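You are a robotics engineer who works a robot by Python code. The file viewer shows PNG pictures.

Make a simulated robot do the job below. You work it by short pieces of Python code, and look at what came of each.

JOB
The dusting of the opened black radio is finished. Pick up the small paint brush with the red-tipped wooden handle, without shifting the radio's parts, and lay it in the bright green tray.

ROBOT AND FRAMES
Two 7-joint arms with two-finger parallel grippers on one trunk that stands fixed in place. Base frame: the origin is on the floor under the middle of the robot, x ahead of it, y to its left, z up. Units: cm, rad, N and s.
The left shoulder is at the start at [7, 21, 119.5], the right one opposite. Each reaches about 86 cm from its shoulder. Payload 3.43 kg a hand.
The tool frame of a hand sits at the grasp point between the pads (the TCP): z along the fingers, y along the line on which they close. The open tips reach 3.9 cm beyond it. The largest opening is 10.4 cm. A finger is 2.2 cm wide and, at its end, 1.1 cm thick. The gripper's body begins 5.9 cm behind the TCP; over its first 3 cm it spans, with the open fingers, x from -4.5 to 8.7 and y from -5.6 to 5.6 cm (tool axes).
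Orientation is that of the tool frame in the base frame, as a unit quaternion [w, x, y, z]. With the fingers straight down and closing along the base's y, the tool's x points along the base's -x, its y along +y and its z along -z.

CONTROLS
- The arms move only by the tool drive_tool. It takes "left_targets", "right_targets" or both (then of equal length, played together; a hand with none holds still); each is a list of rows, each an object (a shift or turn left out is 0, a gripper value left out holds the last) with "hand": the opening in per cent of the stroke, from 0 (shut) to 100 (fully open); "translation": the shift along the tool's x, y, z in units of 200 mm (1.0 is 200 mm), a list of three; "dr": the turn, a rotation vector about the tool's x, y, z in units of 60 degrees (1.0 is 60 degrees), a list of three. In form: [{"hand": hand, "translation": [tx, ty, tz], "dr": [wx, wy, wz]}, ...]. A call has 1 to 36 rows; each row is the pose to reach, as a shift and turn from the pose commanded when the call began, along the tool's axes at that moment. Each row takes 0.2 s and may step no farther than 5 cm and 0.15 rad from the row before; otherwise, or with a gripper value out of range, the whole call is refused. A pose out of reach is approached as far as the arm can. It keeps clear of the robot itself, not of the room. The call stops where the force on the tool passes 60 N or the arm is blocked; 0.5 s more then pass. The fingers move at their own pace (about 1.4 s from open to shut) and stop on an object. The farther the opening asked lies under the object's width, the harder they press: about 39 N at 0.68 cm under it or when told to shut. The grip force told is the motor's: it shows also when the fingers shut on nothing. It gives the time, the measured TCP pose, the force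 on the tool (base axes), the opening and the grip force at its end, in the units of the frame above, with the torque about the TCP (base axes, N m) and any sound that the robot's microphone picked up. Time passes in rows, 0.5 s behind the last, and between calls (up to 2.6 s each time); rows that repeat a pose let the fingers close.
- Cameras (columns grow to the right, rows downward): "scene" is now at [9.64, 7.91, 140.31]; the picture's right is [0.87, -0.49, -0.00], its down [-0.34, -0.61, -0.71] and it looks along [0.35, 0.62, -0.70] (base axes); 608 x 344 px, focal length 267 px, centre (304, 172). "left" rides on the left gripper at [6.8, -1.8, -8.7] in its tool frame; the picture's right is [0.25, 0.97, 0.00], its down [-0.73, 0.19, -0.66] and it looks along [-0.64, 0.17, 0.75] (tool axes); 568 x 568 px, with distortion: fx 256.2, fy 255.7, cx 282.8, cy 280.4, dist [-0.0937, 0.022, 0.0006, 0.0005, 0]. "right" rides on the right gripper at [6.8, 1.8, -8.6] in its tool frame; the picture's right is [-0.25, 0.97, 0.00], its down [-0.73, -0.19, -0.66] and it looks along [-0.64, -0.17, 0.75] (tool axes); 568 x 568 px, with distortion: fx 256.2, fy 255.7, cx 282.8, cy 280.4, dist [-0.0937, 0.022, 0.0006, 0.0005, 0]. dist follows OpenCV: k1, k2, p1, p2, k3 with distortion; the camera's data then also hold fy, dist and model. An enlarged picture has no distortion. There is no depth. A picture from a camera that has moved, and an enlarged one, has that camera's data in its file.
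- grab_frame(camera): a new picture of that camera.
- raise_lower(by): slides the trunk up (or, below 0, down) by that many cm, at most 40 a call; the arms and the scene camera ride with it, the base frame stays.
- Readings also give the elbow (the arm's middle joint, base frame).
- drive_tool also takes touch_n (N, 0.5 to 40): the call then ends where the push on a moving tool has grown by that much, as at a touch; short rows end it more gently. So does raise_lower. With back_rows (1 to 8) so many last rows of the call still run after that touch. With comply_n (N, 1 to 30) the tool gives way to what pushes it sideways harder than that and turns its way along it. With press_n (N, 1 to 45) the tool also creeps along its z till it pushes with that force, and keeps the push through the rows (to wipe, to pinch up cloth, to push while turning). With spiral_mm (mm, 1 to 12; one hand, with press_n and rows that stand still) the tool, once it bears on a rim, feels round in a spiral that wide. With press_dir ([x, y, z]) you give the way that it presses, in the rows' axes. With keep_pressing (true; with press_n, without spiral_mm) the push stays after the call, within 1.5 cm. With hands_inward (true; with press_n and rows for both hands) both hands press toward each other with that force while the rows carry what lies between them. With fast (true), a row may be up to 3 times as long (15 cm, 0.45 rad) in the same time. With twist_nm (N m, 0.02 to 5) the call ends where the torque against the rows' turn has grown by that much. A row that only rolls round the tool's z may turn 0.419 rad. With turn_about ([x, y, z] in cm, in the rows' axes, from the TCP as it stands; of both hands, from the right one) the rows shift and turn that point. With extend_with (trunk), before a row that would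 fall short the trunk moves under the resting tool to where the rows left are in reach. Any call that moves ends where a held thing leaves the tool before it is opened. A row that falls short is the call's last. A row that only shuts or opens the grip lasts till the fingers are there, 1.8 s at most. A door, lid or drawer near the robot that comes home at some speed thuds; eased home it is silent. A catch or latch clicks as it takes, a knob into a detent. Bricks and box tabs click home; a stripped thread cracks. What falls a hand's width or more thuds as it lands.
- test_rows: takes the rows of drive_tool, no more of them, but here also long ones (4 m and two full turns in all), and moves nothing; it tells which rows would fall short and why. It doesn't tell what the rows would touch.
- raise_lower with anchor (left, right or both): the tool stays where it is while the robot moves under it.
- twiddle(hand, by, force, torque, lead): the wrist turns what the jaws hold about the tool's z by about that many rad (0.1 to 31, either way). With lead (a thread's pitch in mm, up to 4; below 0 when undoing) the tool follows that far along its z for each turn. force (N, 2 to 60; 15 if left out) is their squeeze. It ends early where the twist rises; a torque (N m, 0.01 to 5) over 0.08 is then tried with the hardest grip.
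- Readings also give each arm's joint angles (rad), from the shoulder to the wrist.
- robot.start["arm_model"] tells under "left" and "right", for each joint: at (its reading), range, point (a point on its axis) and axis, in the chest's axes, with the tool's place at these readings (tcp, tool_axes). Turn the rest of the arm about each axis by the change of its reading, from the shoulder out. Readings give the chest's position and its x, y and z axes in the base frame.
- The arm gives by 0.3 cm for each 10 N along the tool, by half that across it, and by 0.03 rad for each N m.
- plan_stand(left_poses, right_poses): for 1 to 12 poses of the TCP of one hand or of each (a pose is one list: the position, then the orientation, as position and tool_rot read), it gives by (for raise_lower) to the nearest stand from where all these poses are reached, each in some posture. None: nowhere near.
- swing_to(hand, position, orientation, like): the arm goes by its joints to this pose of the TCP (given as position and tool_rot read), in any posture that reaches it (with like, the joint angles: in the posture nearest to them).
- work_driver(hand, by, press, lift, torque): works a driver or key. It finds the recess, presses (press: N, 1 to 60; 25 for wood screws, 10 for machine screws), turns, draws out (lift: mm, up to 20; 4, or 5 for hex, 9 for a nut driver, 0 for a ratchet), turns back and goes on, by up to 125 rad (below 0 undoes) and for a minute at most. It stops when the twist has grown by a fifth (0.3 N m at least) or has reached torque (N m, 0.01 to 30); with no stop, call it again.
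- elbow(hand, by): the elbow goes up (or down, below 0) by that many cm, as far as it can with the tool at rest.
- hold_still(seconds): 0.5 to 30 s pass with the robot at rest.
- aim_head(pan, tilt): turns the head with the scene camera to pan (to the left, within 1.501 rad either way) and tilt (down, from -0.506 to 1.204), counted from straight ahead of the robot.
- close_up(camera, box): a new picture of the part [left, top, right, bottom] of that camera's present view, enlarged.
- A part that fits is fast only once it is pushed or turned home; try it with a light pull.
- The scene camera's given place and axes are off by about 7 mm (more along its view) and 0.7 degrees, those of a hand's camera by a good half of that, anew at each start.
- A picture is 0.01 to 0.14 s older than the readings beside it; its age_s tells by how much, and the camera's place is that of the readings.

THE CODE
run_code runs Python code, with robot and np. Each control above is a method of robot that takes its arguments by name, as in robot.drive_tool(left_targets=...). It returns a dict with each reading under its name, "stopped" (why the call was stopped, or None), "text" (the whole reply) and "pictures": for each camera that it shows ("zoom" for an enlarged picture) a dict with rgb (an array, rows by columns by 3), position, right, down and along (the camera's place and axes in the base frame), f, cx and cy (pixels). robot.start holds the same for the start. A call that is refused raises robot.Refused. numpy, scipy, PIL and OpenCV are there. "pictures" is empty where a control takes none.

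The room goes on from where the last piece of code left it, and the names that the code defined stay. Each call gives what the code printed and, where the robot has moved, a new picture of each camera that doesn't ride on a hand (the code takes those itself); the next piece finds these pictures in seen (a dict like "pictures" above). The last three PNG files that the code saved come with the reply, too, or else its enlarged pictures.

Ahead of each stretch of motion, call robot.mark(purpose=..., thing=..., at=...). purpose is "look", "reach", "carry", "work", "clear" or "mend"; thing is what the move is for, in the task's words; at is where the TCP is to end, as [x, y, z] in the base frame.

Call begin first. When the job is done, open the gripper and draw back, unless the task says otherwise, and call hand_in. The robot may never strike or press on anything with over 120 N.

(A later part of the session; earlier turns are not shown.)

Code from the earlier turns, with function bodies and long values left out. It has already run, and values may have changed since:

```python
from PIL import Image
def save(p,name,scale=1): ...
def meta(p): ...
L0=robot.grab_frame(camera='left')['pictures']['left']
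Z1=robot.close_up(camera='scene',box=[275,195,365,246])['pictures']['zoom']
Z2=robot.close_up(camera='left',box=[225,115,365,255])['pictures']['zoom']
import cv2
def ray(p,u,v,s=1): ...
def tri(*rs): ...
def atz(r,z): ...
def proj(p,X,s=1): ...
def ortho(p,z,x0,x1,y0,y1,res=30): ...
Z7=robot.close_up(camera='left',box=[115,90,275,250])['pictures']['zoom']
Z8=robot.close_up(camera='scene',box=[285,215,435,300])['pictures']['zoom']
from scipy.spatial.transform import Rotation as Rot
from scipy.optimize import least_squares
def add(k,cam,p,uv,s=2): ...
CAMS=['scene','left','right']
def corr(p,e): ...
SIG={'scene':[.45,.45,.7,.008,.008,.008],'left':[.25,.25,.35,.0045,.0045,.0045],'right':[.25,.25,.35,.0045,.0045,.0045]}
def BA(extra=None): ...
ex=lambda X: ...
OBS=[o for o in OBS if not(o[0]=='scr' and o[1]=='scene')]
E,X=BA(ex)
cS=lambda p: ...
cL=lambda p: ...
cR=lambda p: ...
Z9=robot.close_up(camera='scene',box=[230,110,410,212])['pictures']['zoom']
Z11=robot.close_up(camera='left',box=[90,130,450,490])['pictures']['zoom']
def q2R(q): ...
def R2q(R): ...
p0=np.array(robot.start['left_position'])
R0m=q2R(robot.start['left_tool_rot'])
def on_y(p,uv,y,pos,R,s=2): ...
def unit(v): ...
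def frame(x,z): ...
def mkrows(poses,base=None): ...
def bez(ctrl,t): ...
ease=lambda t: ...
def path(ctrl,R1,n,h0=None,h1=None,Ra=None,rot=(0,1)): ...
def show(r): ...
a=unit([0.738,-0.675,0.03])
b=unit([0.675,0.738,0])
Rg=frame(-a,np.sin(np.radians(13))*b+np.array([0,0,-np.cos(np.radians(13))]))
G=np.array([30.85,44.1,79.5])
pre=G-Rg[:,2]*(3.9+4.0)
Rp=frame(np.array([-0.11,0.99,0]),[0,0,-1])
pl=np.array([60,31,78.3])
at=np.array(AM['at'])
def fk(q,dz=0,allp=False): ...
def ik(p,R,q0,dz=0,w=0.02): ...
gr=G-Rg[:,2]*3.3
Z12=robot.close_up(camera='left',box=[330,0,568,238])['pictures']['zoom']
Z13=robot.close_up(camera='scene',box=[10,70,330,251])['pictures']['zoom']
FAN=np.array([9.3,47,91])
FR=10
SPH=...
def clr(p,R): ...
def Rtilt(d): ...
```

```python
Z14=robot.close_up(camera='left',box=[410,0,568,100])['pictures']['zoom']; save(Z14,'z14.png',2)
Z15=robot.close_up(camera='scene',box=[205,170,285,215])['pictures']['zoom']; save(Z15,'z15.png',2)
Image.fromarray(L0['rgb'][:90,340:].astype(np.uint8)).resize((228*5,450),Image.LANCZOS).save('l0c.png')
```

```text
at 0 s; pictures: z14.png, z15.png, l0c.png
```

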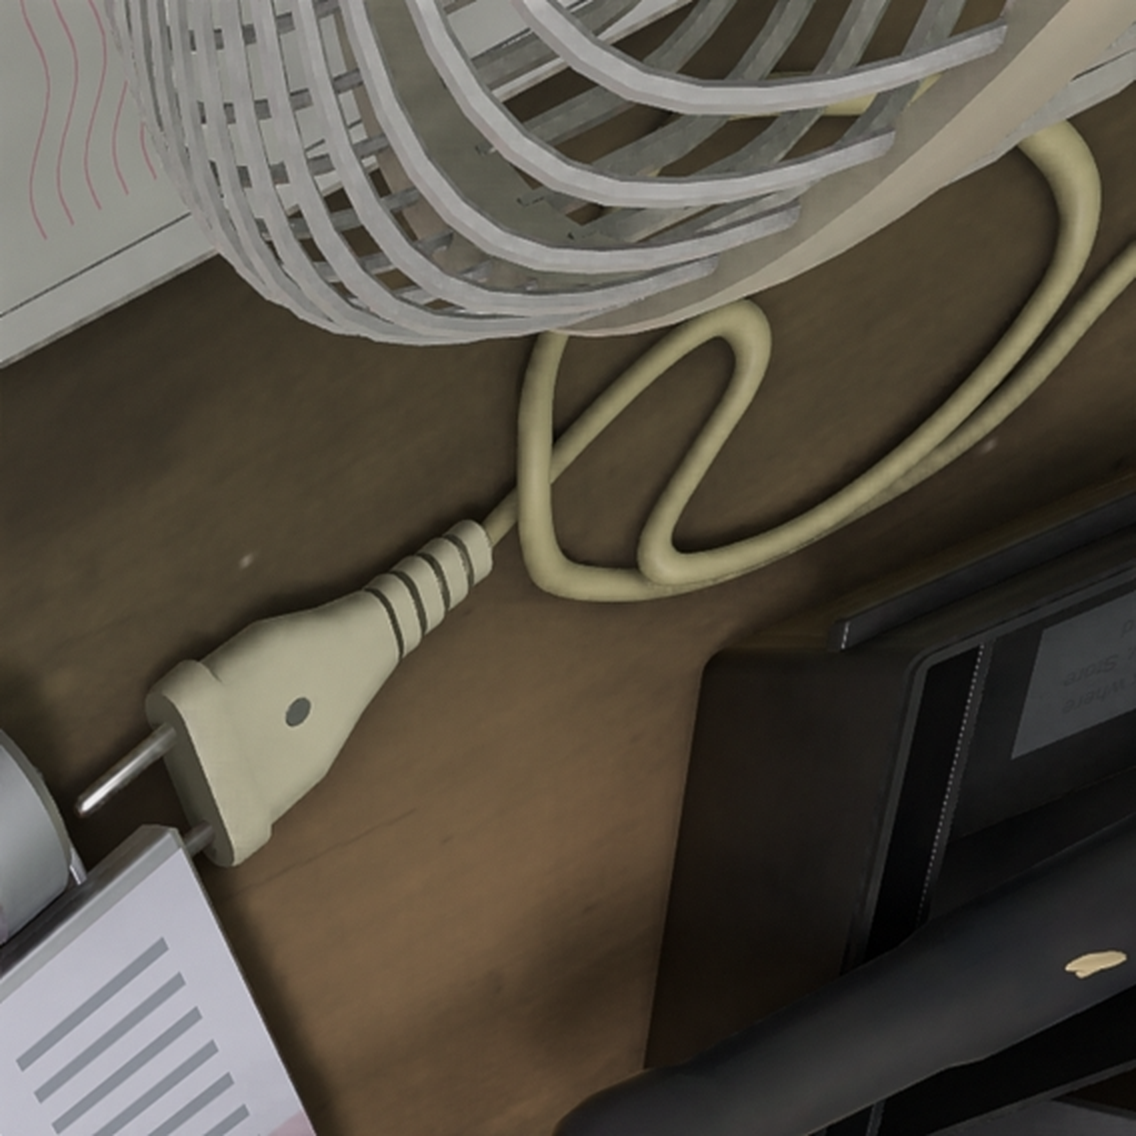

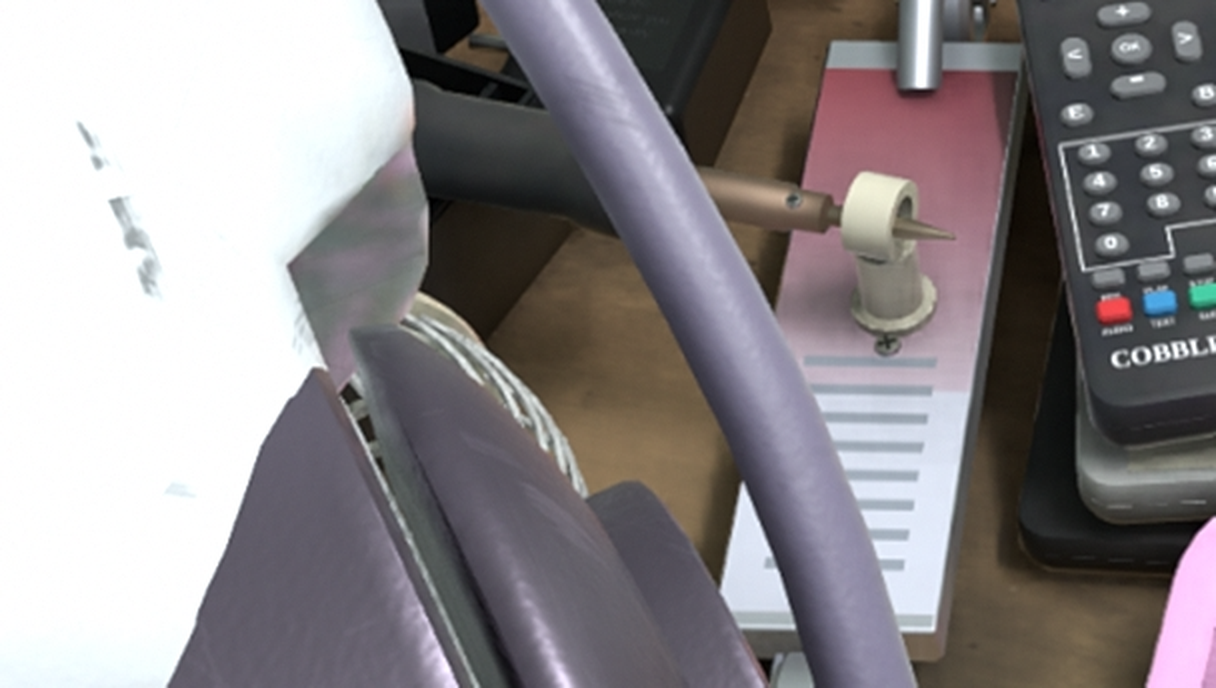

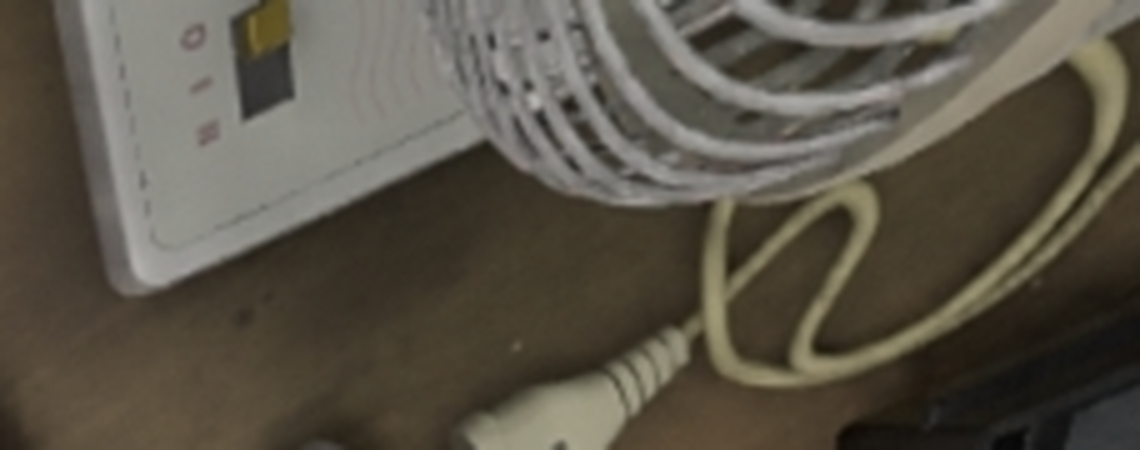

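```python
ends=[ray(cL(Z14),*uv,2) for uv in ((712,266),(795,216),(890,143),(1003,38))]
band=[ray(cL(Z14),*uv,2) for uv in ((560,331),(715,298),(830,220),(950,120),(1060,0))]+[ray(cS(Z15),*uv,2) for uv in ((420,297),(470,332))]
def circ(x,th):
    C=x[:3];R=x[3];yaw=x[4];pit=x[5]
    f=np.array([np.cos(yaw)*np.cos(pit),np.sin(yaw)*np.cos(pit),np.sin(pit)]); l=np.array([-np.sin(yaw),np.cos(yaw),0]); u=np.cross(f,l)
    th=np.atleast_1d(th)[:,None]; return C+R*(np.cos(th)*l+np.sin(th)*u)
for dth in (7.5,9,10,12,15):
    def f(x):
        r=[np.cross(circ(x,x[6]+i*np.radians(dth))[0]-o,d)/0.05 for i,(o,d) in enumerate(ends)]
        r+=[np.cross(circ(x,x[7+i])[0]-o,d)/0.15 for i,(o,d) in enumerate(band)]
        return np.concatenate(r+[[(x[4]+0.92)/0.15,x[5]/0.15]])
    s=least_squares(f,[9.3,47,91,9,-.92,0,.5,0,.4,.6,.8,1,.4,.2]); print(dth,s.x[:7],round(s.cost,1))
```

```text
7.5 [11.56 46.64 91.69  6.1  -0.94  0.05  0.15] 3.4
9 [12.59 47.34 92.19  4.8  -0.96  0.1   0.13] 4.7
10 [13.08 47.67 92.43  4.18 -0.98  0.13  0.11] 5.7
12 [13.78 48.14 92.8   3.3  -1.01  0.18  0.08] 8.0
15 [14.43 48.55 93.18  2.5  -1.06  0.23  0.04] 11.8
at 0 s; pictures: none, as the robot has not moved
```

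```python
for pe,d in (([31,43.5,89],7),([31.5,43.3,89],7),([32,43,89.5],7),([32,43,89],10),([32.5,42.5,90],8),([33,42,90],8)):
    q,e=ik(np.array(pe),Rtilt(d),np.array([2.1,1.2,-2.3,2.4,-1.1,-.4,1.75])); tr=[fk(at+(q-at)*t) for t in np.linspace(0,1,21)]
    lo=min((x[0]+x[1]@np.array([sx,sy,3.9]))[2] for x in tr for sx in(-1.1,1.1) for sy in (-6.3,6.3))
    print(pe,d,q,round(e,2),'fan clear',round(min(clr(*x) for x in tr),1),'min x',round(min(x[0][0] for x in tr),1),'lowest tip',round(lo,1))
```

```text
[31, 43.5, 89] 7 [ 2.14  1.47 -2.34  2.3  -1.39 -0.22  1.63] 0.0 fan clear 0.2 min x 25.2 lowest tip 84.2
[31.5, 43.3, 89] 7 [ 2.14  1.45 -2.35  2.29 -1.38 -0.21  1.64] 0.0 fan clear 0.5 min x 25.4 lowest tip 84.2
[32, 43, 89.5] 7 [ 2.15  1.43 -2.35  2.29 -1.38 -0.2   1.66] 0.0 fan clear 1.0 min x 25.5 lowest tip 84.4
[32, 43, 89] 10 [ 2.13  1.42 -2.37  2.33 -1.36 -0.28  1.7 ] 0.0 fan clear 0.7 min x 25.5 lowest tip 83.8
[32.5, 42.5, 90] 8 [ 2.16  1.4  -2.36  2.31 -1.37 -0.2   1.7 ] 0.0 fan clear 1.5 min x 25.6 lowest tip 84.6
[33, 42, 90] 8 [ 2.15  1.36 -2.37  2.31 -1.35 -0.2   1.73] 0.0 fan clear 1.8 min x 25.7 lowest tip 84.3
at 0 s; pictures: none, as the robot has not moved
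```

```python
pe=np.array([32,43,89.5]); Re=Rtilt(7)
robot.mark(purpose='reach',thing='small paint brush with the red-tipped wooden handle',at=pe.tolist())
r=robot.swing_to(hand='left',position=pe.tolist(),orientation=[float(x) for x in R2q(Re)],like=[2.15,1.43,-2.35,2.29,-1.38,-0.2,1.66])
print(r['text'])
CMD={'p':pe.copy(),'R':Re.copy()}; last=r
L1=robot.grab_frame(camera='left')['pictures']['left']; save(L1,'l1.png',2); print(meta(L1))
```

```text
clock: 4.9
left_position: [31.94, 42.88, 89.5]
left_tool_rot: [0.022, 0.358, 0.932, 0.057]
left_ft_force: [-0.2, -0.9, -0.2]
left_ft_torque: [0.03, 0.01, -0.04]
left_opening: 10.41
left_grasp_force: 0.1
left_joint angles: [2.046, 1.447, -2.22, 2.316, -1.414, -0.202, 1.682]
left_elbow: [13.89, 56.12, 120.91]
right_position: [30.86, 1.9, 104.34]
right_tool_rot: [-0.001, 0.0, 1.0, 0.0]
right_ft_force: [0.5, -0.6, 0.6]
right_ft_torque: [0.03, 0.0, 0.02]
right_opening: 10.4
right_grasp_force: 0.1
right_joint angles: [2.136, 0.054, -1.634, 2.285, -1.159, 0.398, -2.419]
right_elbow: [37.17, -20.09, 138.41]
trunk travel left (down, up): [-68.9, 25.1]
chest position: [0.24, 0.14, 119.58]
chest axes: [[1.0, 0.0, -0.0028], [0.0, 1.0, -0.0021], [0.0028, 0.0021, 1.0]]
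head pan, tilt: [1.061, 0.777]
{'position': array([24.89, 45.26, 97.76]), 'right': array([0.46, 0.88, 0.12]), 'down': array([ 0.62, -0.41,  0.67]), 'along': array([ 0.64, -0.24, -0.73]), 'f': 256.2, 'cx': 282.8, 'cy': 280.4, 'fy': 255.7, 'dist': array([-0.09,  0.02,  0.  ,  0.  ,  0.  ]), 'model': 'radial', 'age_s': 0.027}
at 5 s; pictures: scene, l1.png
```

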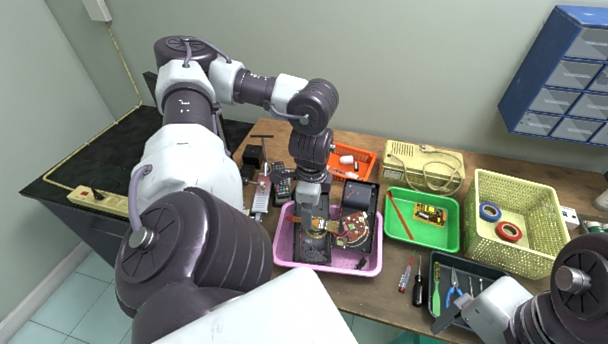

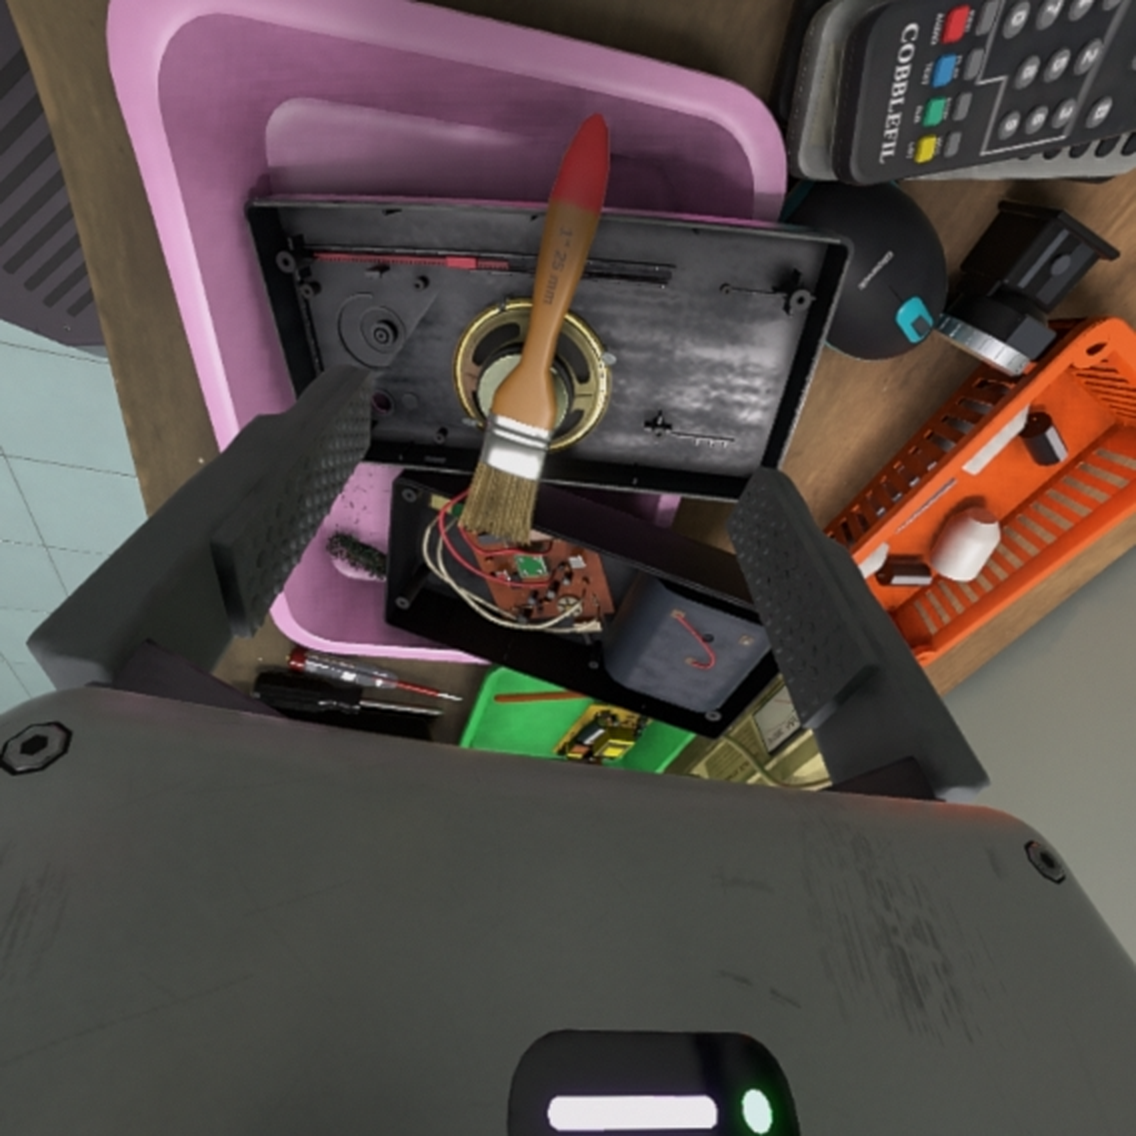

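```python
Y1=robot.close_up(camera='left',box=[160,45,400,285])['pictures']['zoom']; save(Y1,'y1.png',2)
im=np.array(Image.open('y1.png'))
for k in X:
    u,v=proj(cL(Y1),X[k],2)[0]
    if 0<u<1136 and 0<v<1136: print(k,round(u),round(v))
Y2=robot.close_up(camera='left',box=[120,160,400,400])['pictures']['zoom']; save(Y2,'y2.png',2)
Y3=robot.close_up(camera='scene',box=[260,170,380,238])['pictures']['zoom']; save(Y3,'y3.png',2)
```

```text
a_glue1 695 672
a_glue2 391 812
a_mm 564 545
a_one 610 377
a_post 803 842
a_post2 962 510
a_post3 273 496
a_post4 322 846
a_post5 255 973
a_tip 691 80
disc 255 764
p7 65 845
scr 276 1037
spot 166 926
at 5 s; pictures: y1.png, y2.png, y3.png
```

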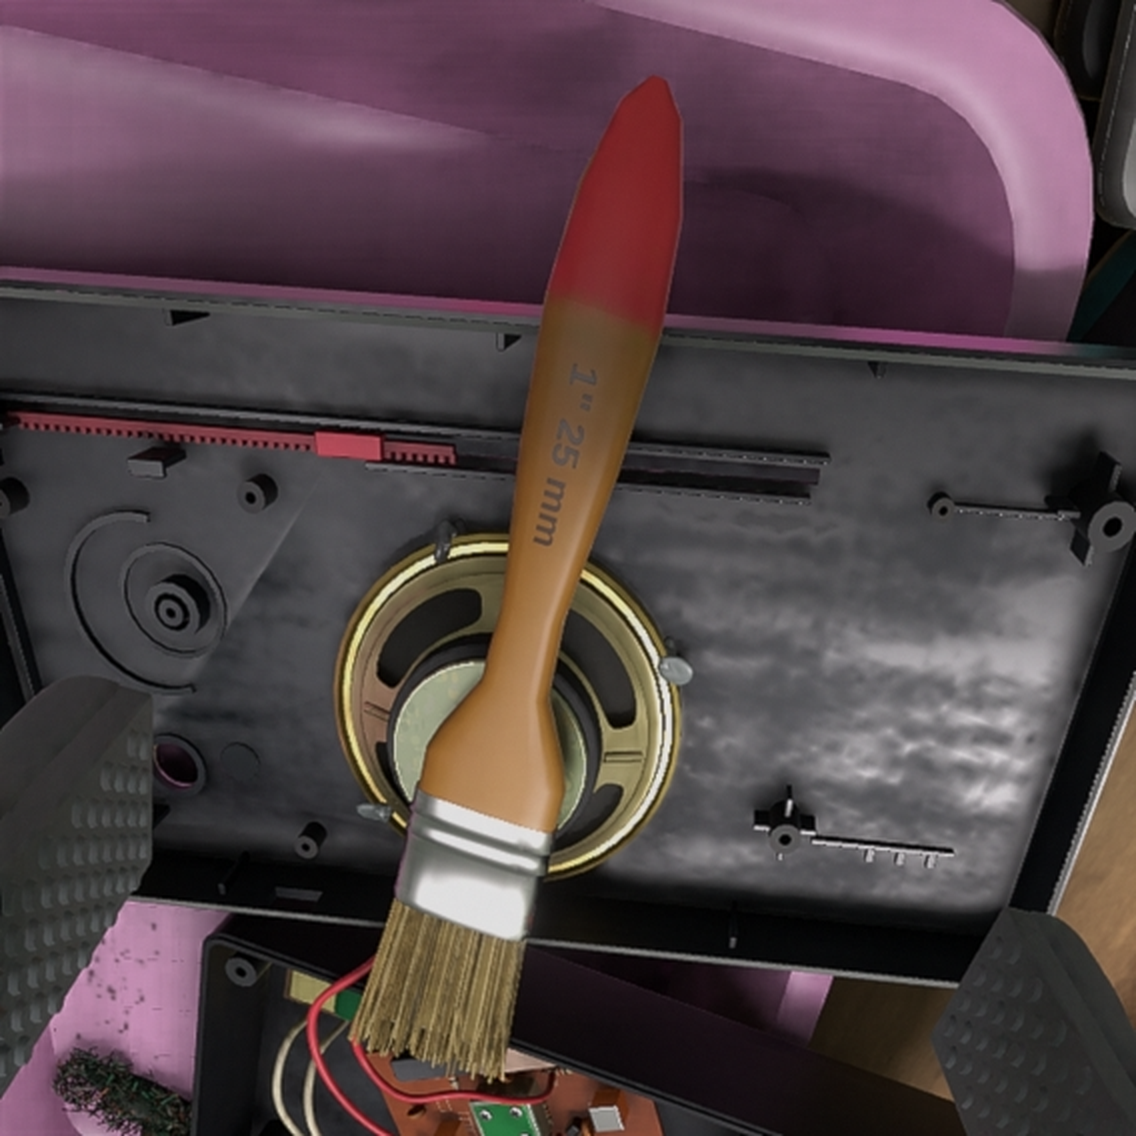

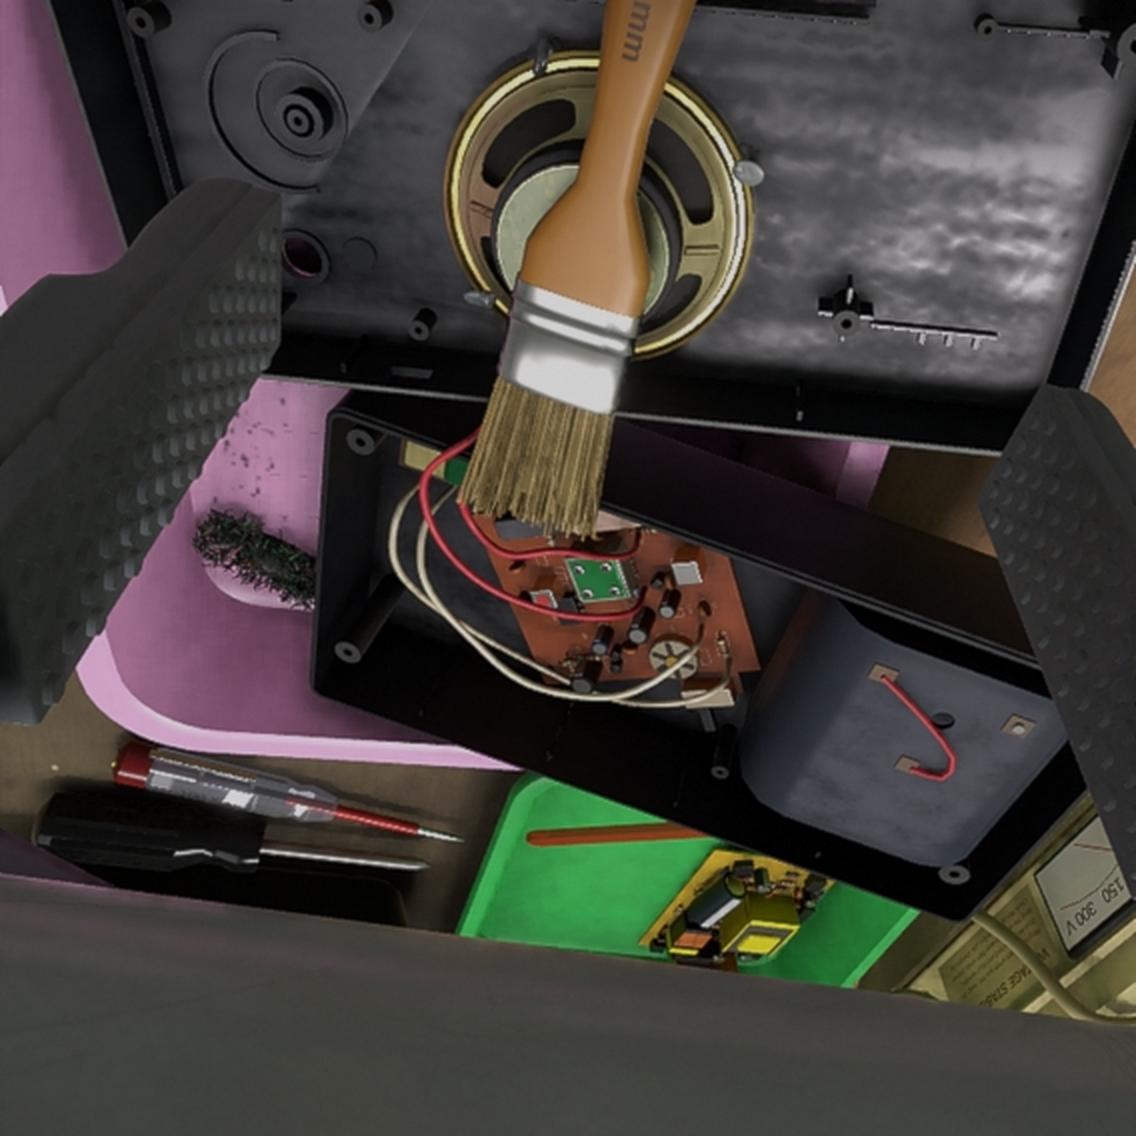

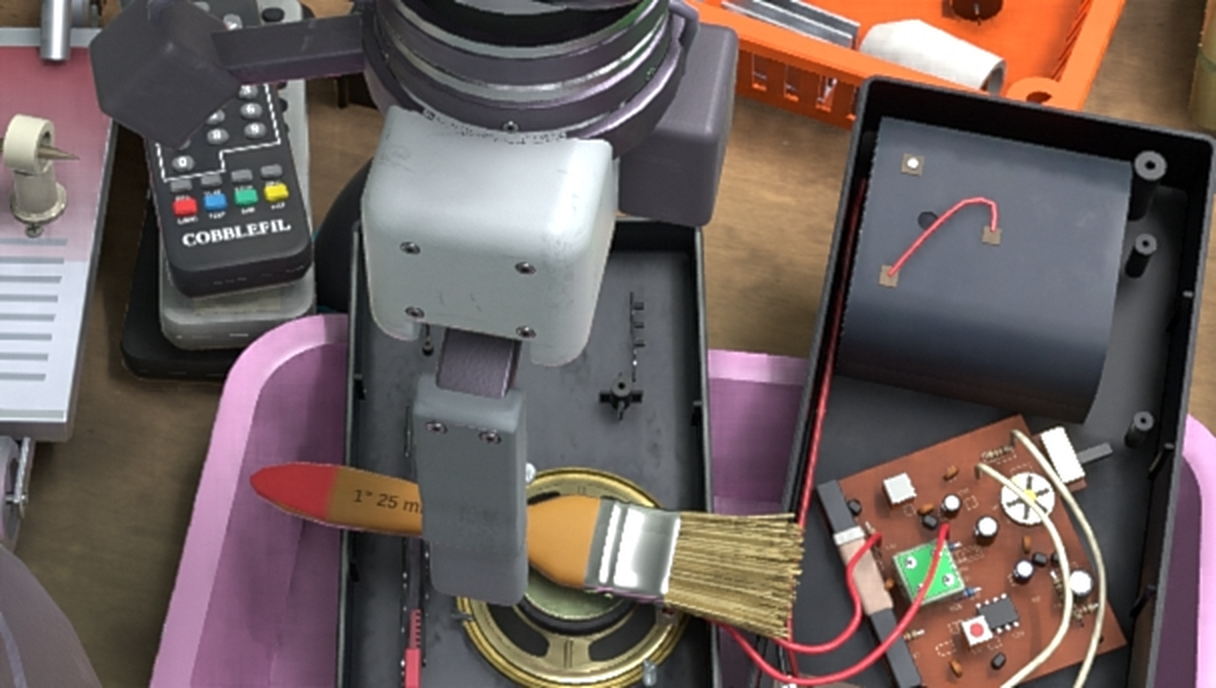

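```python
for k,uv in {'a_glue1':(676,669),'a_glue2':(374,812),'a_mm':(544,544),'a_one':(584,376),'a_post':(785,838),'a_post2':(941,508),'a_post3':(253,494),'a_post4':(306,847),'a_post5':(241,970),'a_tip':(657,76),'disc':(238,762),'hub':(170,611),'bigpost':(1112,526)}.items(): add(k,'left',Y1,uv)
add('hub','left',Z2,(307,218)); add('hub','scene',Z8,(212,271)); add('bigpost','left',Z2,(1047,832)); add('bigpost','scene',Z9,(484,573))
for k,uv in {'p6':(347,651),'wheel':(672,660),'post':(720,772),'post_c':(954,874),'sd_tip':(462,840),'pcb_nr':(640,944),'bat1':(1019,726),'bat2':(882,674)}.items(): add(k,'left',Y2,uv)
add('bat1','scene',Z9,(811,513)); add('bat1','left',Z11,(622,502)); add('bat2','scene',Z9,(796,588)); add('bat2','left',Z11,(589,443))
p1=np.array(last['left_position']);R1m=q2R(last['left_tool_rot'])
# tool-fixed points: (name, sign vector, cam, pic, uv, tool pos, tool R)
TO=[]
for nm,sx,uv0,uv1 in (('f',1,(603,445),(436,427)),('f',-1,(641,431),(490,437)),('b1',1,(568,273),(409,247)),('b1',-1,(654,242),(525,267)),('b2',1,(566,349),(414,312)),('b2',-1,(647,317),(525,332))):
    TO.append((nm,[sx,1,1],'scene',Z9,uv0,p0,R0m,.002)); TO.append((nm,[sx,1,1],'scene',Y3,uv1,p1,R1m,.002))
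for sg,uv in (([1,-1,1],(151,693)),([-1,-1,1],(151,858)),([1,1,1],(1005,909)),([-1,1,1],(933,1038))):
    TO.append(('pad',sg,'left',Y1,uv,p1,R1m,.004))
TN={'f':[.6,-7,-3.5],'b1':[1.3,-5.6,-8.5],'b2':[1.3,-5.6,-6.5],'pad':[1.05,5.2,3.8]}
def BA2():
    names=sorted(set(o[0] for o in OBS)); tn=list(TN)
    def loc_(p,u,v,s):
        o,d=ray(p,u,v,s); B=np.stack([p['right'],p['down'],p['along']],1); return o,B,np.linalg.solve(B,d)
    loc=[(names.index(k),CAMS.index(c))+loc_(p,u,v,s) for k,c,p,u,v,s in OBS]
    I=np.array([l[0] for l in loc]);Cc=np.array([l[1] for l in loc]);O=np.array([l[2] for l in loc]);BB=np.array([l[3] for l in loc]);D=np.array([l[4] for l in loc])
    tl=[(tn.index(k),np.array(sg),CAMS.index(c))+loc_(p,*uv,2)+(pp,RR,sd) for k,sg,c,p,uv,pp,RR,sd in TO]
    X0=np.array([tri(*[ray(corr(p,E[c]),u,v,s) for k,c,p,u,v,s in OBS if k==n])[0] for n in names])
    sig=np.concatenate([SIG[c] for c in CAMS]); nt=3*len(tn)
    def res(x):
        Ee=x[:18].reshape(3,6); Tt=x[18:18+nt].reshape(-1,3); Xx=x[18+nt:].reshape(-1,3); Rm=Rot.from_rotvec(Ee[:,3:]).as_matrix()
        oo=O+np.einsum('nij,nj->ni',BB,Ee[Cc,:3]); d=np.einsum('nij,njk,nk->ni',BB,Rm[Cc],D); w=Xx[I]-oo; w/=np.linalg.norm(w,axis=1)[:,None]
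        r=[np.cross(w,d).ravel()/0.0015]
        for i,sg,c,o,B,dl,pp,RR,sd in tl:
            r.append(np.cross(unit(pp+RR@(Tt[i]*sg)-o-B@Ee[c,:3]),B@Rm[c]@dl)/sd)
        r.append((Tt[tn.index('pad')]-[1.05,5.2,3.85])/[.1,.05,.1]); r.append(x[:18]/sig); r.append(ex(dict(zip(names,Xx))))
        return np.concatenate(r)
    s=least_squares(res,np.concatenate([np.concatenate([E[c] for c in CAMS]),np.array(list(TN.values())).ravel(),X0.ravel()]),loss='soft_l1',f_scale=2)
    r=np.linalg.norm(s.fun[:3*len(loc)].reshape(-1,3),axis=1); print('rms',np.sqrt((r**2).mean()),'max',r.max(),OBS[r.argmax()][:2])
    print('tool res',np.linalg.norm(s.fun[3*len(loc):3*len(loc)+3*len(tl)].reshape(-1,3),axis=1),s.x[18:18+nt].reshape(-1,3))
    return dict(zip(CAMS,s.x[:18].reshape(3,6))),dict(zip(names,s.x[18+nt:].reshape(-1,3)))
E,X=BA2()
for c in CAMS: print(c,E[c][:3],np.degrees(E[c][3:]))
for k in X: print(k,X[k])
```

```text
rms 0.49077782037141227 max 2.5366956787432935 ('scr', 'right')
tool res [0.25 0.44 0.28 0.13 0.24 0.51 0.43 0.52 0.24 0.45 0.08 0.35 0.95 0.78
 0.42 0.56] [[  0.58  -6.67  -4.83]
 [  1.21  -5.7  -10.18]
 [  1.19  -5.69  -7.72]
 [  1.05   5.26   3.97]]
scene [ 0.61 -0.03 -1.15] [-0.31 -0.17  0.01]
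left [0.24 0.19 0.23] [ 0.73 -0.37 -0.38]
right [-0.09 -0.16 -0.63] [ 0.15 -0.03  0.04]
a_glue1 [33.54 45.38 77.99]
a_glue2 [33.61 38.85 76.75]
a_mm [30.07 44.39 79.86]
a_one [28.51 45.89 79.81]
a_post [36.99 45.92 79.16]
a_post2 [33.   50.18 78.76]
a_post3 [27.97 40.26 76.34]
a_post4 [33.59 37.2  76.62]
a_post5 [34.79 34.74 77.76]
a_redbtn [41.94 35.32 77.26]
a_tip [26.27 48.1  79.4 ]
bat1 [46.44 45.73 83.67]
bat2 [44.   43.34 82.6 ]
bigpost [33.77 51.97 80.6 ]
disc [31.77 36.8  75.7 ]
hs1 [67.8  26.29 76.02]
hs2 [70.43 28.47 75.88]
hub [28.8  37.73 76.11]
p6 [40.24 29.89 77.7 ]
p7 [31.1  32.68 76.21]
p8 [24.87 36.54 76.08]
pcb_fl [66.37 36.44 74.41]
pcb_nl [61.17 32.18 74.22]
pcb_nr [66.84 25.33 74.04]
pcbc [45.4  33.18 76.79]
post [48.7  37.28 79.95]
post_c [52.42 42.44 83.53]
s1 [29.25 25.13 73.95]
s2 [31.76 24.35 73.95]
s3 [47.4  28.56 73.95]
scr [35.87 34.55 78.62]
sd_tip [53.74 24.15 74.57]
spot [34.42 31.95 74.24]
trafo [67.04 31.21 76.15]
wheel [45.27 37.64 78.2 ]
at 5 s; pictures: none, as the robot has not moved
```

```python
c1=tri(ray(cS(Z9),440,549,2),ray(cL(Z11),878,268,2),ray(cL(L1),852,240,2)); c2=tri(ray(cS(Z9),669,551,2),ray(cL(Z11),709,404,2))
c3=tri(ray(cS(Z8),379,381,2),ray(cL(Z7),712,457,2)); c4=tri(ray(cS(Z8),63,378,2),ray(cL(Z7),1055,0,2),ray(cL(L1),248,203,2))
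C=np.array([c[0] for c in (c1,c2,c3,c4)]); n=np.linalg.svd(C-C.mean(0))[2][2]; n*=np.sign(n[2]); print(C,'shell normal',n,C.mean(0))
def onplane(r,P0,n): o,d=r; return o+d*((P0-o)@n)/(d@n)
for k,(s_,l0,l1) in {'ferr_far':((602,325),(497,699),(555,833)),'ferr_near':((579,440),(423,563),(416,790)),'ferr2_far':((706,345),(388,767),(527,937)),'ferr2_near':((686,455),(312,634),(397,897)),'magnet':((556,421),(485,593),(489,750)),'spk':((563,437),(501,571),(507,707))}.items():
    print(k,tri(ray(cS(Z1),*s_,2),ray(cL(Z2),*l0,2),ray(cL(Y1),*l1,2)))
nb=unit(np.array([0,0,1])*np.cos(np.radians(14))-b*np.sin(np.radians(14)))
top=X['a_mm']; mid=top-nb*0.3
for l,r_ in (((547,296),(662,332)),((520,440),(625,455)),((509,540),(592,556)),((502,600),(571,610)),((491,650),(557,662)),((416,790),(555,833)),((397,897),(527,937)),((350,1045),(505,1080))):
    A=onplane(ray(cL(Y1),*l,2),mid,nb);B_=onplane(ray(cL(Y1),*r_,2),mid,nb); print((A+B_)/2,'w',round(np.linalg.norm(A-B_),2),'s',round(((A+B_)/2-X['a_tip'])@a,2))
```

```text
[[32.3  53.4  81.52]
 [41.43 48.96 80.72]
 [31.43 31.71 76.29]
 [22.85 36.76 76.12]] shell normal [-0.09 -0.23  0.97] [32.   42.71 78.66]
ferr_far (array([34.15, 42.35, 80.1 ]), [0.01, 0.03, 0.03])
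ferr_near (array([32.53, 40.59, 79.49]), [0.04, 0.09, 0.05])
ferr2_far (array([35.74, 40.89, 80.13]), [0.02, 0.01, 0.03])
ferr2_near (array([34.1 , 39.15, 79.61]), [0.07, 0.06, 0.02])
magnet (array([32.95, 41.83, 78.38]), [0.17, 0.12, 0.05])
spk (array([33.18, 42.21, 76.8 ]), [0.1, 0.04, 0.1])
[28.06 46.45 79.59] w 1.61 s 2.43
[29.24 45.34 79.58] w 1.53 s 4.05
[30.26 44.44 79.59] w 1.28 s 5.42
[30.87 43.85 79.58] w 1.09 s 6.26
[31.46 43.3  79.58] w 1.08 s 7.07
[33.47 41.4  79.57] w 2.55 s 9.84
[35.09 39.92 79.57] w 2.55 s 12.03
[37.73 37.46 79.56] w 3.32 s 15.63
at 5 s; pictures: none, as the robot has not moved
```

```python
edge=[ray(cL(Y1),*uv,2) for uv in ((393,735),(402,700),(430,672),(470,660),(585,760),(577,722),(575,800),(403,785))]+[ray(cL(Z2),*uv,2) for uv in ((383,578),(400,533),(440,495),(485,484),(530,497),(587,620),(560,672),(520,697))]+[ray(cS(Z1),*uv,2) for uv in ((486,420),(500,455),(530,480),(565,487),(600,479),(626,462))]
s=least_squares(lambda x:[np.linalg.norm(onplane(r_,x[:3],n)-x[:3])-x[3] for r_ in edge],[33,41.8,78.4,1.6]); print(s.x,s.fun)
a=unit([0.731,-0.682,0.0]); b=unit([0.682,0.731,0])
Rg=Rtilt(12)
G=np.array([30.87,43.85,79.53])+a*0.2
gr=G-Rg[:,2]*(3.9-0.55)
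print('G',G,'grasp TCP',gr)
def tips(p,R,op): return [np.array([p+R@np.array([x,sg*y,3.9]) for x,y in ((1.1,op/2),(-1.1,op/2),(-1.1,op/2+1.1),(1.1,op/2+1.1))]) for sg in (1,-1)]
for op in (3.0,1.2): print('tip heights over the magnet plane',[((t-s.x[:3])@n) for t in tips(gr,Rg,op)])
def overlay(p,name,polys,s=2):
    im=cv2.resize(np.ascontiguousarray(p['rgb']).astype(np.uint8),None,fx=s,fy=s,interpolation=cv2.INTER_CUBIC)
    for P_,col in polys: cv2.polylines(im,[proj(p,P_,s).round().astype(np.int32)],True,col,1,cv2.LINE_AA)
    Image.fromarray(im).save(name)
overlay(cL(Y1),'ov.png',[(t,(0,255,255)) for t in tips(gr,Rg,3.0)])
pre=gr-Rg[:,2]*2.6
poses=path([CMD['p'],CMD['p']*0.3+0.7*(pre-Rg[:,2]*3),pre-Rg[:,2]*1.5,pre],Rg,7,100,30)
print(robot.test_rows(left_targets=mkrows(poses))['text'])
Rp=frame(np.array([-0.11,0.99,0]),[0,0,-1])
print(robot.test_rows(left_targets=mkrows([(pre,Rg,None),(gr,Rg,None),(gr-Rg[:,2]*3,Rg,None),(np.array([34,42,90.]),Rtilt(8),None),(pl+[0,0,11],Rp,None),(pl,Rp,None)]))['text'])
```

```text
[32.97 41.81 78.84  1.74] [ 0.02  0.04  0.02  0.01 -0.02  0.01 -0.06  0.03 -0.   -0.04 -0.03 -0.01
 -0.    0.05  0.04  0.01 -0.1  -0.01  0.04  0.02 -0.01 -0.  ]
G [31.02 43.71 79.53] grasp TCP [30.54 43.2  82.81]
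tip heights over the magnet plane [array([-0.27, -0.07, -0.1 , -0.3 ]), array([-0.21, -0.01,  0.02, -0.18])]
tip heights over the magnet plane [array([-0.25, -0.05, -0.08, -0.28]), array([-0.23, -0.03, -0.  , -0.2 ])]
every row is in reach
every row is in reach
at 5 s; pictures: scene, ov.png
```

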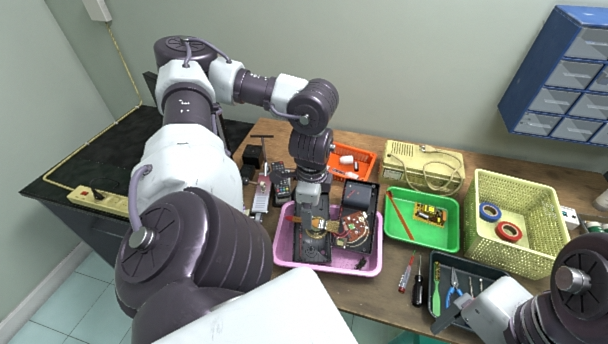

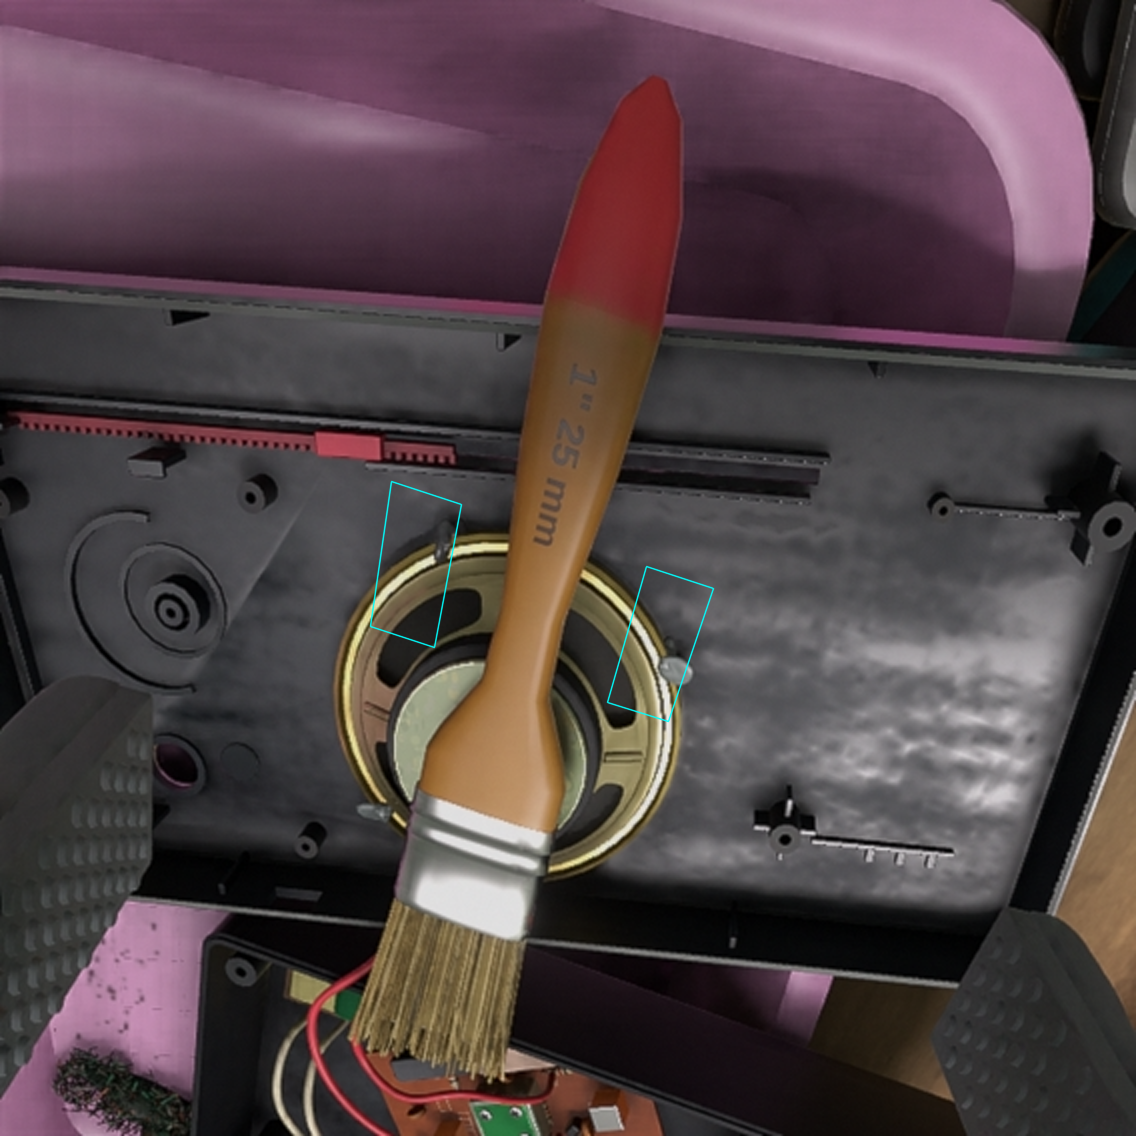

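```python
G=np.array([30.26,44.44,79.53])+a*0.3
gr=G-Rg[:,2]*(3.9-0.6)
def go(poses,**kw):
    global last,CMD
    r=robot.drive_tool(left_targets=mkrows(poses),**kw); last=r
    if r['stopped'] is None: CMD={'p':np.array(poses[-1][0]),'R':poses[-1][1]}
    else: CMD={'p':np.array(r['left_position']),'R':q2R(r['left_tool_rot'])}
    print('\n'.join(l for l in r['text'].split('\n') if not l.startswith(('right','head','chest axes'))))
    print('aim',poses[-1][0],'rot err deg',np.degrees(Rot.from_matrix(q2R(r['left_tool_rot'])@poses[-1][1].T).as_rotvec()))
    return r
poses=path([CMD['p'],gr-Rg[:,2]*5,gr-Rg[:,2]*3,gr],Rg,10,100,30,rot=(0,0.7))
poses=[(p,R,max(30,100-24*(i+1))) for i,(p,R,h) in enumerate(poses)]
robot.mark(purpose='reach',thing='small paint brush with the red-tipped wooden handle',at=gr.tolist())
r=go(poses,touch_n=4)
Y4=robot.close_up(camera='left',box=[130,0,450,320])['pictures']['zoom']; save(Y4,'y4.png',2)
Y5=robot.close_up(camera='scene',box=[275,195,365,246])['pictures']['zoom']; save(Y5,'y5.png',2)
```

```text
clock: 8.6
left_position: [30.0, 43.75, 82.82]
left_tool_rot: [0.039, 0.364, 0.925, 0.097]
left_ft_force: [-0.5, -0.8, 0.4]
left_ft_torque: [0.0, -0.05, -0.02]
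left_opening: 3.07
left_grasp_force: 0.0
left_joint angles: [1.695, 1.477, -2.173, 2.293, -1.19, -0.515, 1.576]
left_elbow: [13.11, 55.97, 118.54]
left joints allow a turn about the tool's z of: [4.538, -1.396]
trunk travel left (down, up): [-68.9, 25.1]
chest position: [0.23, 0.15, 119.53]
aim [30.01 43.73 82.76] rot err deg [-0.05 -0.07  0.04]
at 9 s; pictures: scene, y4.png, y5.png
```

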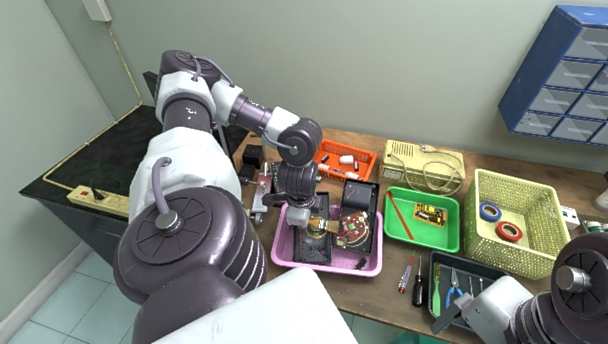

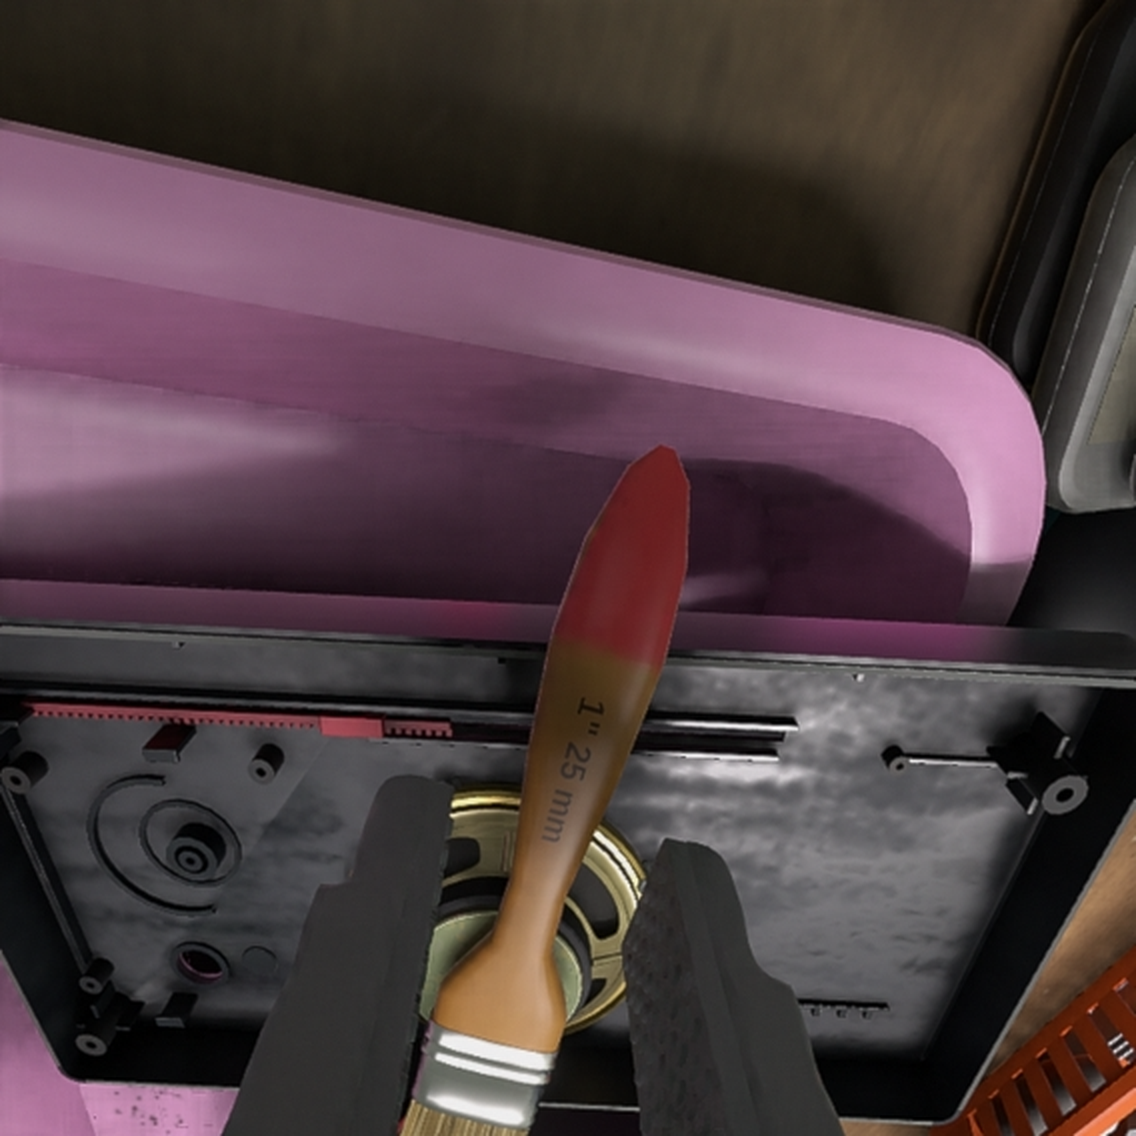

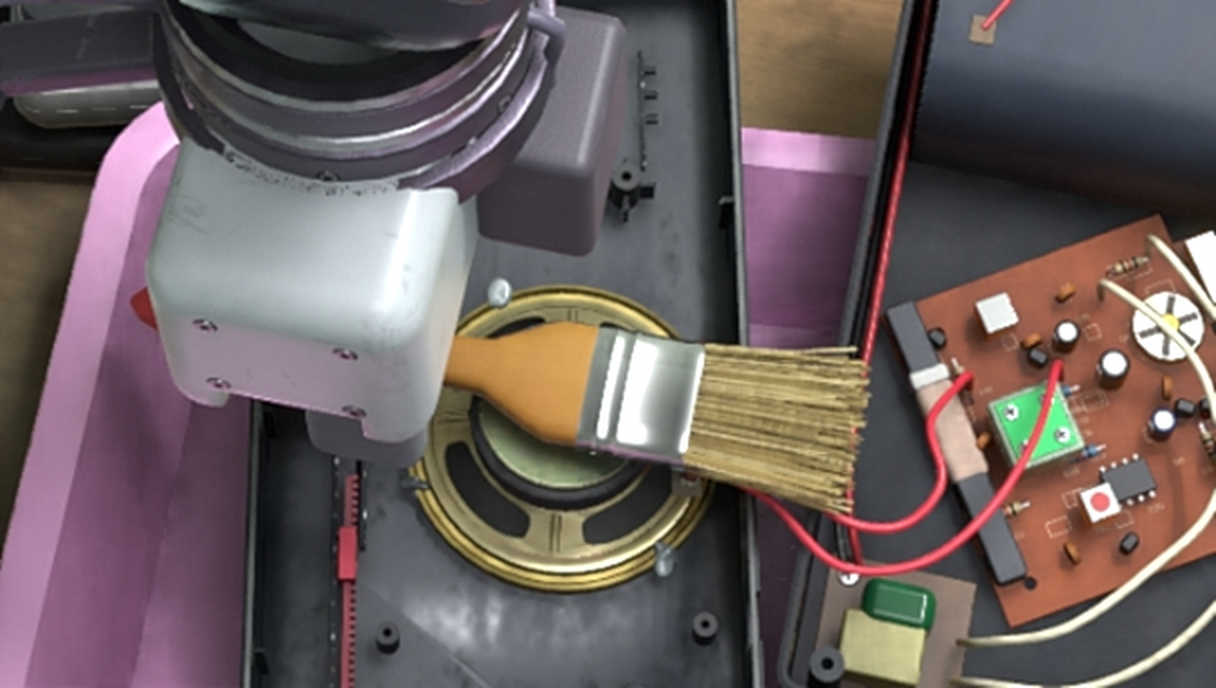

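```python
p2=np.array(last['left_position']);R2m=q2R(last['left_tool_rot'])
new={'a_mm':(551,841),'a_one':(592,706),'a_post2':(899,762),'a_post3':(261,768),'a_tip':(665,447),'disc':(260,961),'hub':(187,858),'bigpost':(1064,794),'p7':(91,1046)}
for k,uv in new.items(): print(k,uv,proj(cL(Y4),X[k],2)[0]); add(k,'left',Y4,uv)
E,X=BA2()
for c in CAMS: print(c,E[c][:3],np.degrees(E[c][3:]))
for k in ('a_mm','a_one','a_tip'): print(k,X[k],'tool',R2m.T@(X[k]-p2))
print('magnet tool',R2m.T@(np.array([32.97,41.81,78.84])-p2))
print([R2m.T@(onplane(ray(cL(Y4),*uv,2),p2+R2m[:,2]*3.9,R2m[:,2])-p2) for uv in ((452,786),(665,839),(622,950))])
```

```text
a_mm (551, 841) [538.77 839.07]
a_one (592, 706) [577.35 707.58]
a_post2 (899, 762) [883.54 761.99]
a_post3 (261, 768) [254.25 766.9 ]
a_tip (665, 447) [648.59 449.54]
disc (260, 961) [252.   959.89]
hub (187, 858) [182.79 859.39]
bigpost (1064, 794) [1049.55  794.  ]
p7 (91, 1046) [  86.95 1040.76]
rms 0.7580561480131087 max 2.7736011200233435 ('a_one', 'left')
tool res [0.05 1.41 0.6  1.05 0.63 1.41 1.   1.24 0.54 1.37 0.52 1.12 2.07 1.92
 0.96 1.  ] [[  0.58  -6.67  -5.2 ]
 [  1.2   -5.75 -10.58]
 [  1.19  -5.72  -8.11]
 [  1.06   5.35   3.81]]
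scene [ 0.78 -0.2  -1.31] [-0.2  -0.36  0.5 ]
left [ 0.09  0.38 -0.14] [ 0.78 -0.16  0.33]
right [-0.   -0.17 -0.98] [ 0.38 -0.06  0.26]
a_mm [29.9  44.48 80.42] tool [ 0.57 -0.05  2.45]
a_one [28.37 46.   80.29] tool [ 2.73 -0.    2.58]
a_tip [26.15 48.21 79.94] tool [5.86 0.03 2.94]
magnet tool [-3.49 -0.24  4.02]
[array([ 0.4, -1.7,  3.9]), array([0.33, 2.14, 3.9 ]), array([-2.2 ,  2.14,  3.9 ])]
at 9 s; pictures: none, as the robot has not moved
```

```python
L2=robot.grab_frame(camera='left')['pictures']['left']; save(L2,'l2.png',2)
Y6=robot.close_up(camera='left',box=[200,170,360,330])['pictures']['zoom']
im=(np.clip((Y6['rgb']/255.)**0.6,0,1)*255).astype(np.uint8); Image.fromarray(im).resize((1136,1136),Image.LANCZOS).save('y6.png')
im=(np.clip((Y2['rgb']/255.)**0.6,0,1)*255).astype(np.uint8); Image.fromarray(im).resize((1136,1136),Image.LANCZOS).save('y2b.png')
```

```text
at 9 s; pictures: l2.png, y6.png, y2b.png
```

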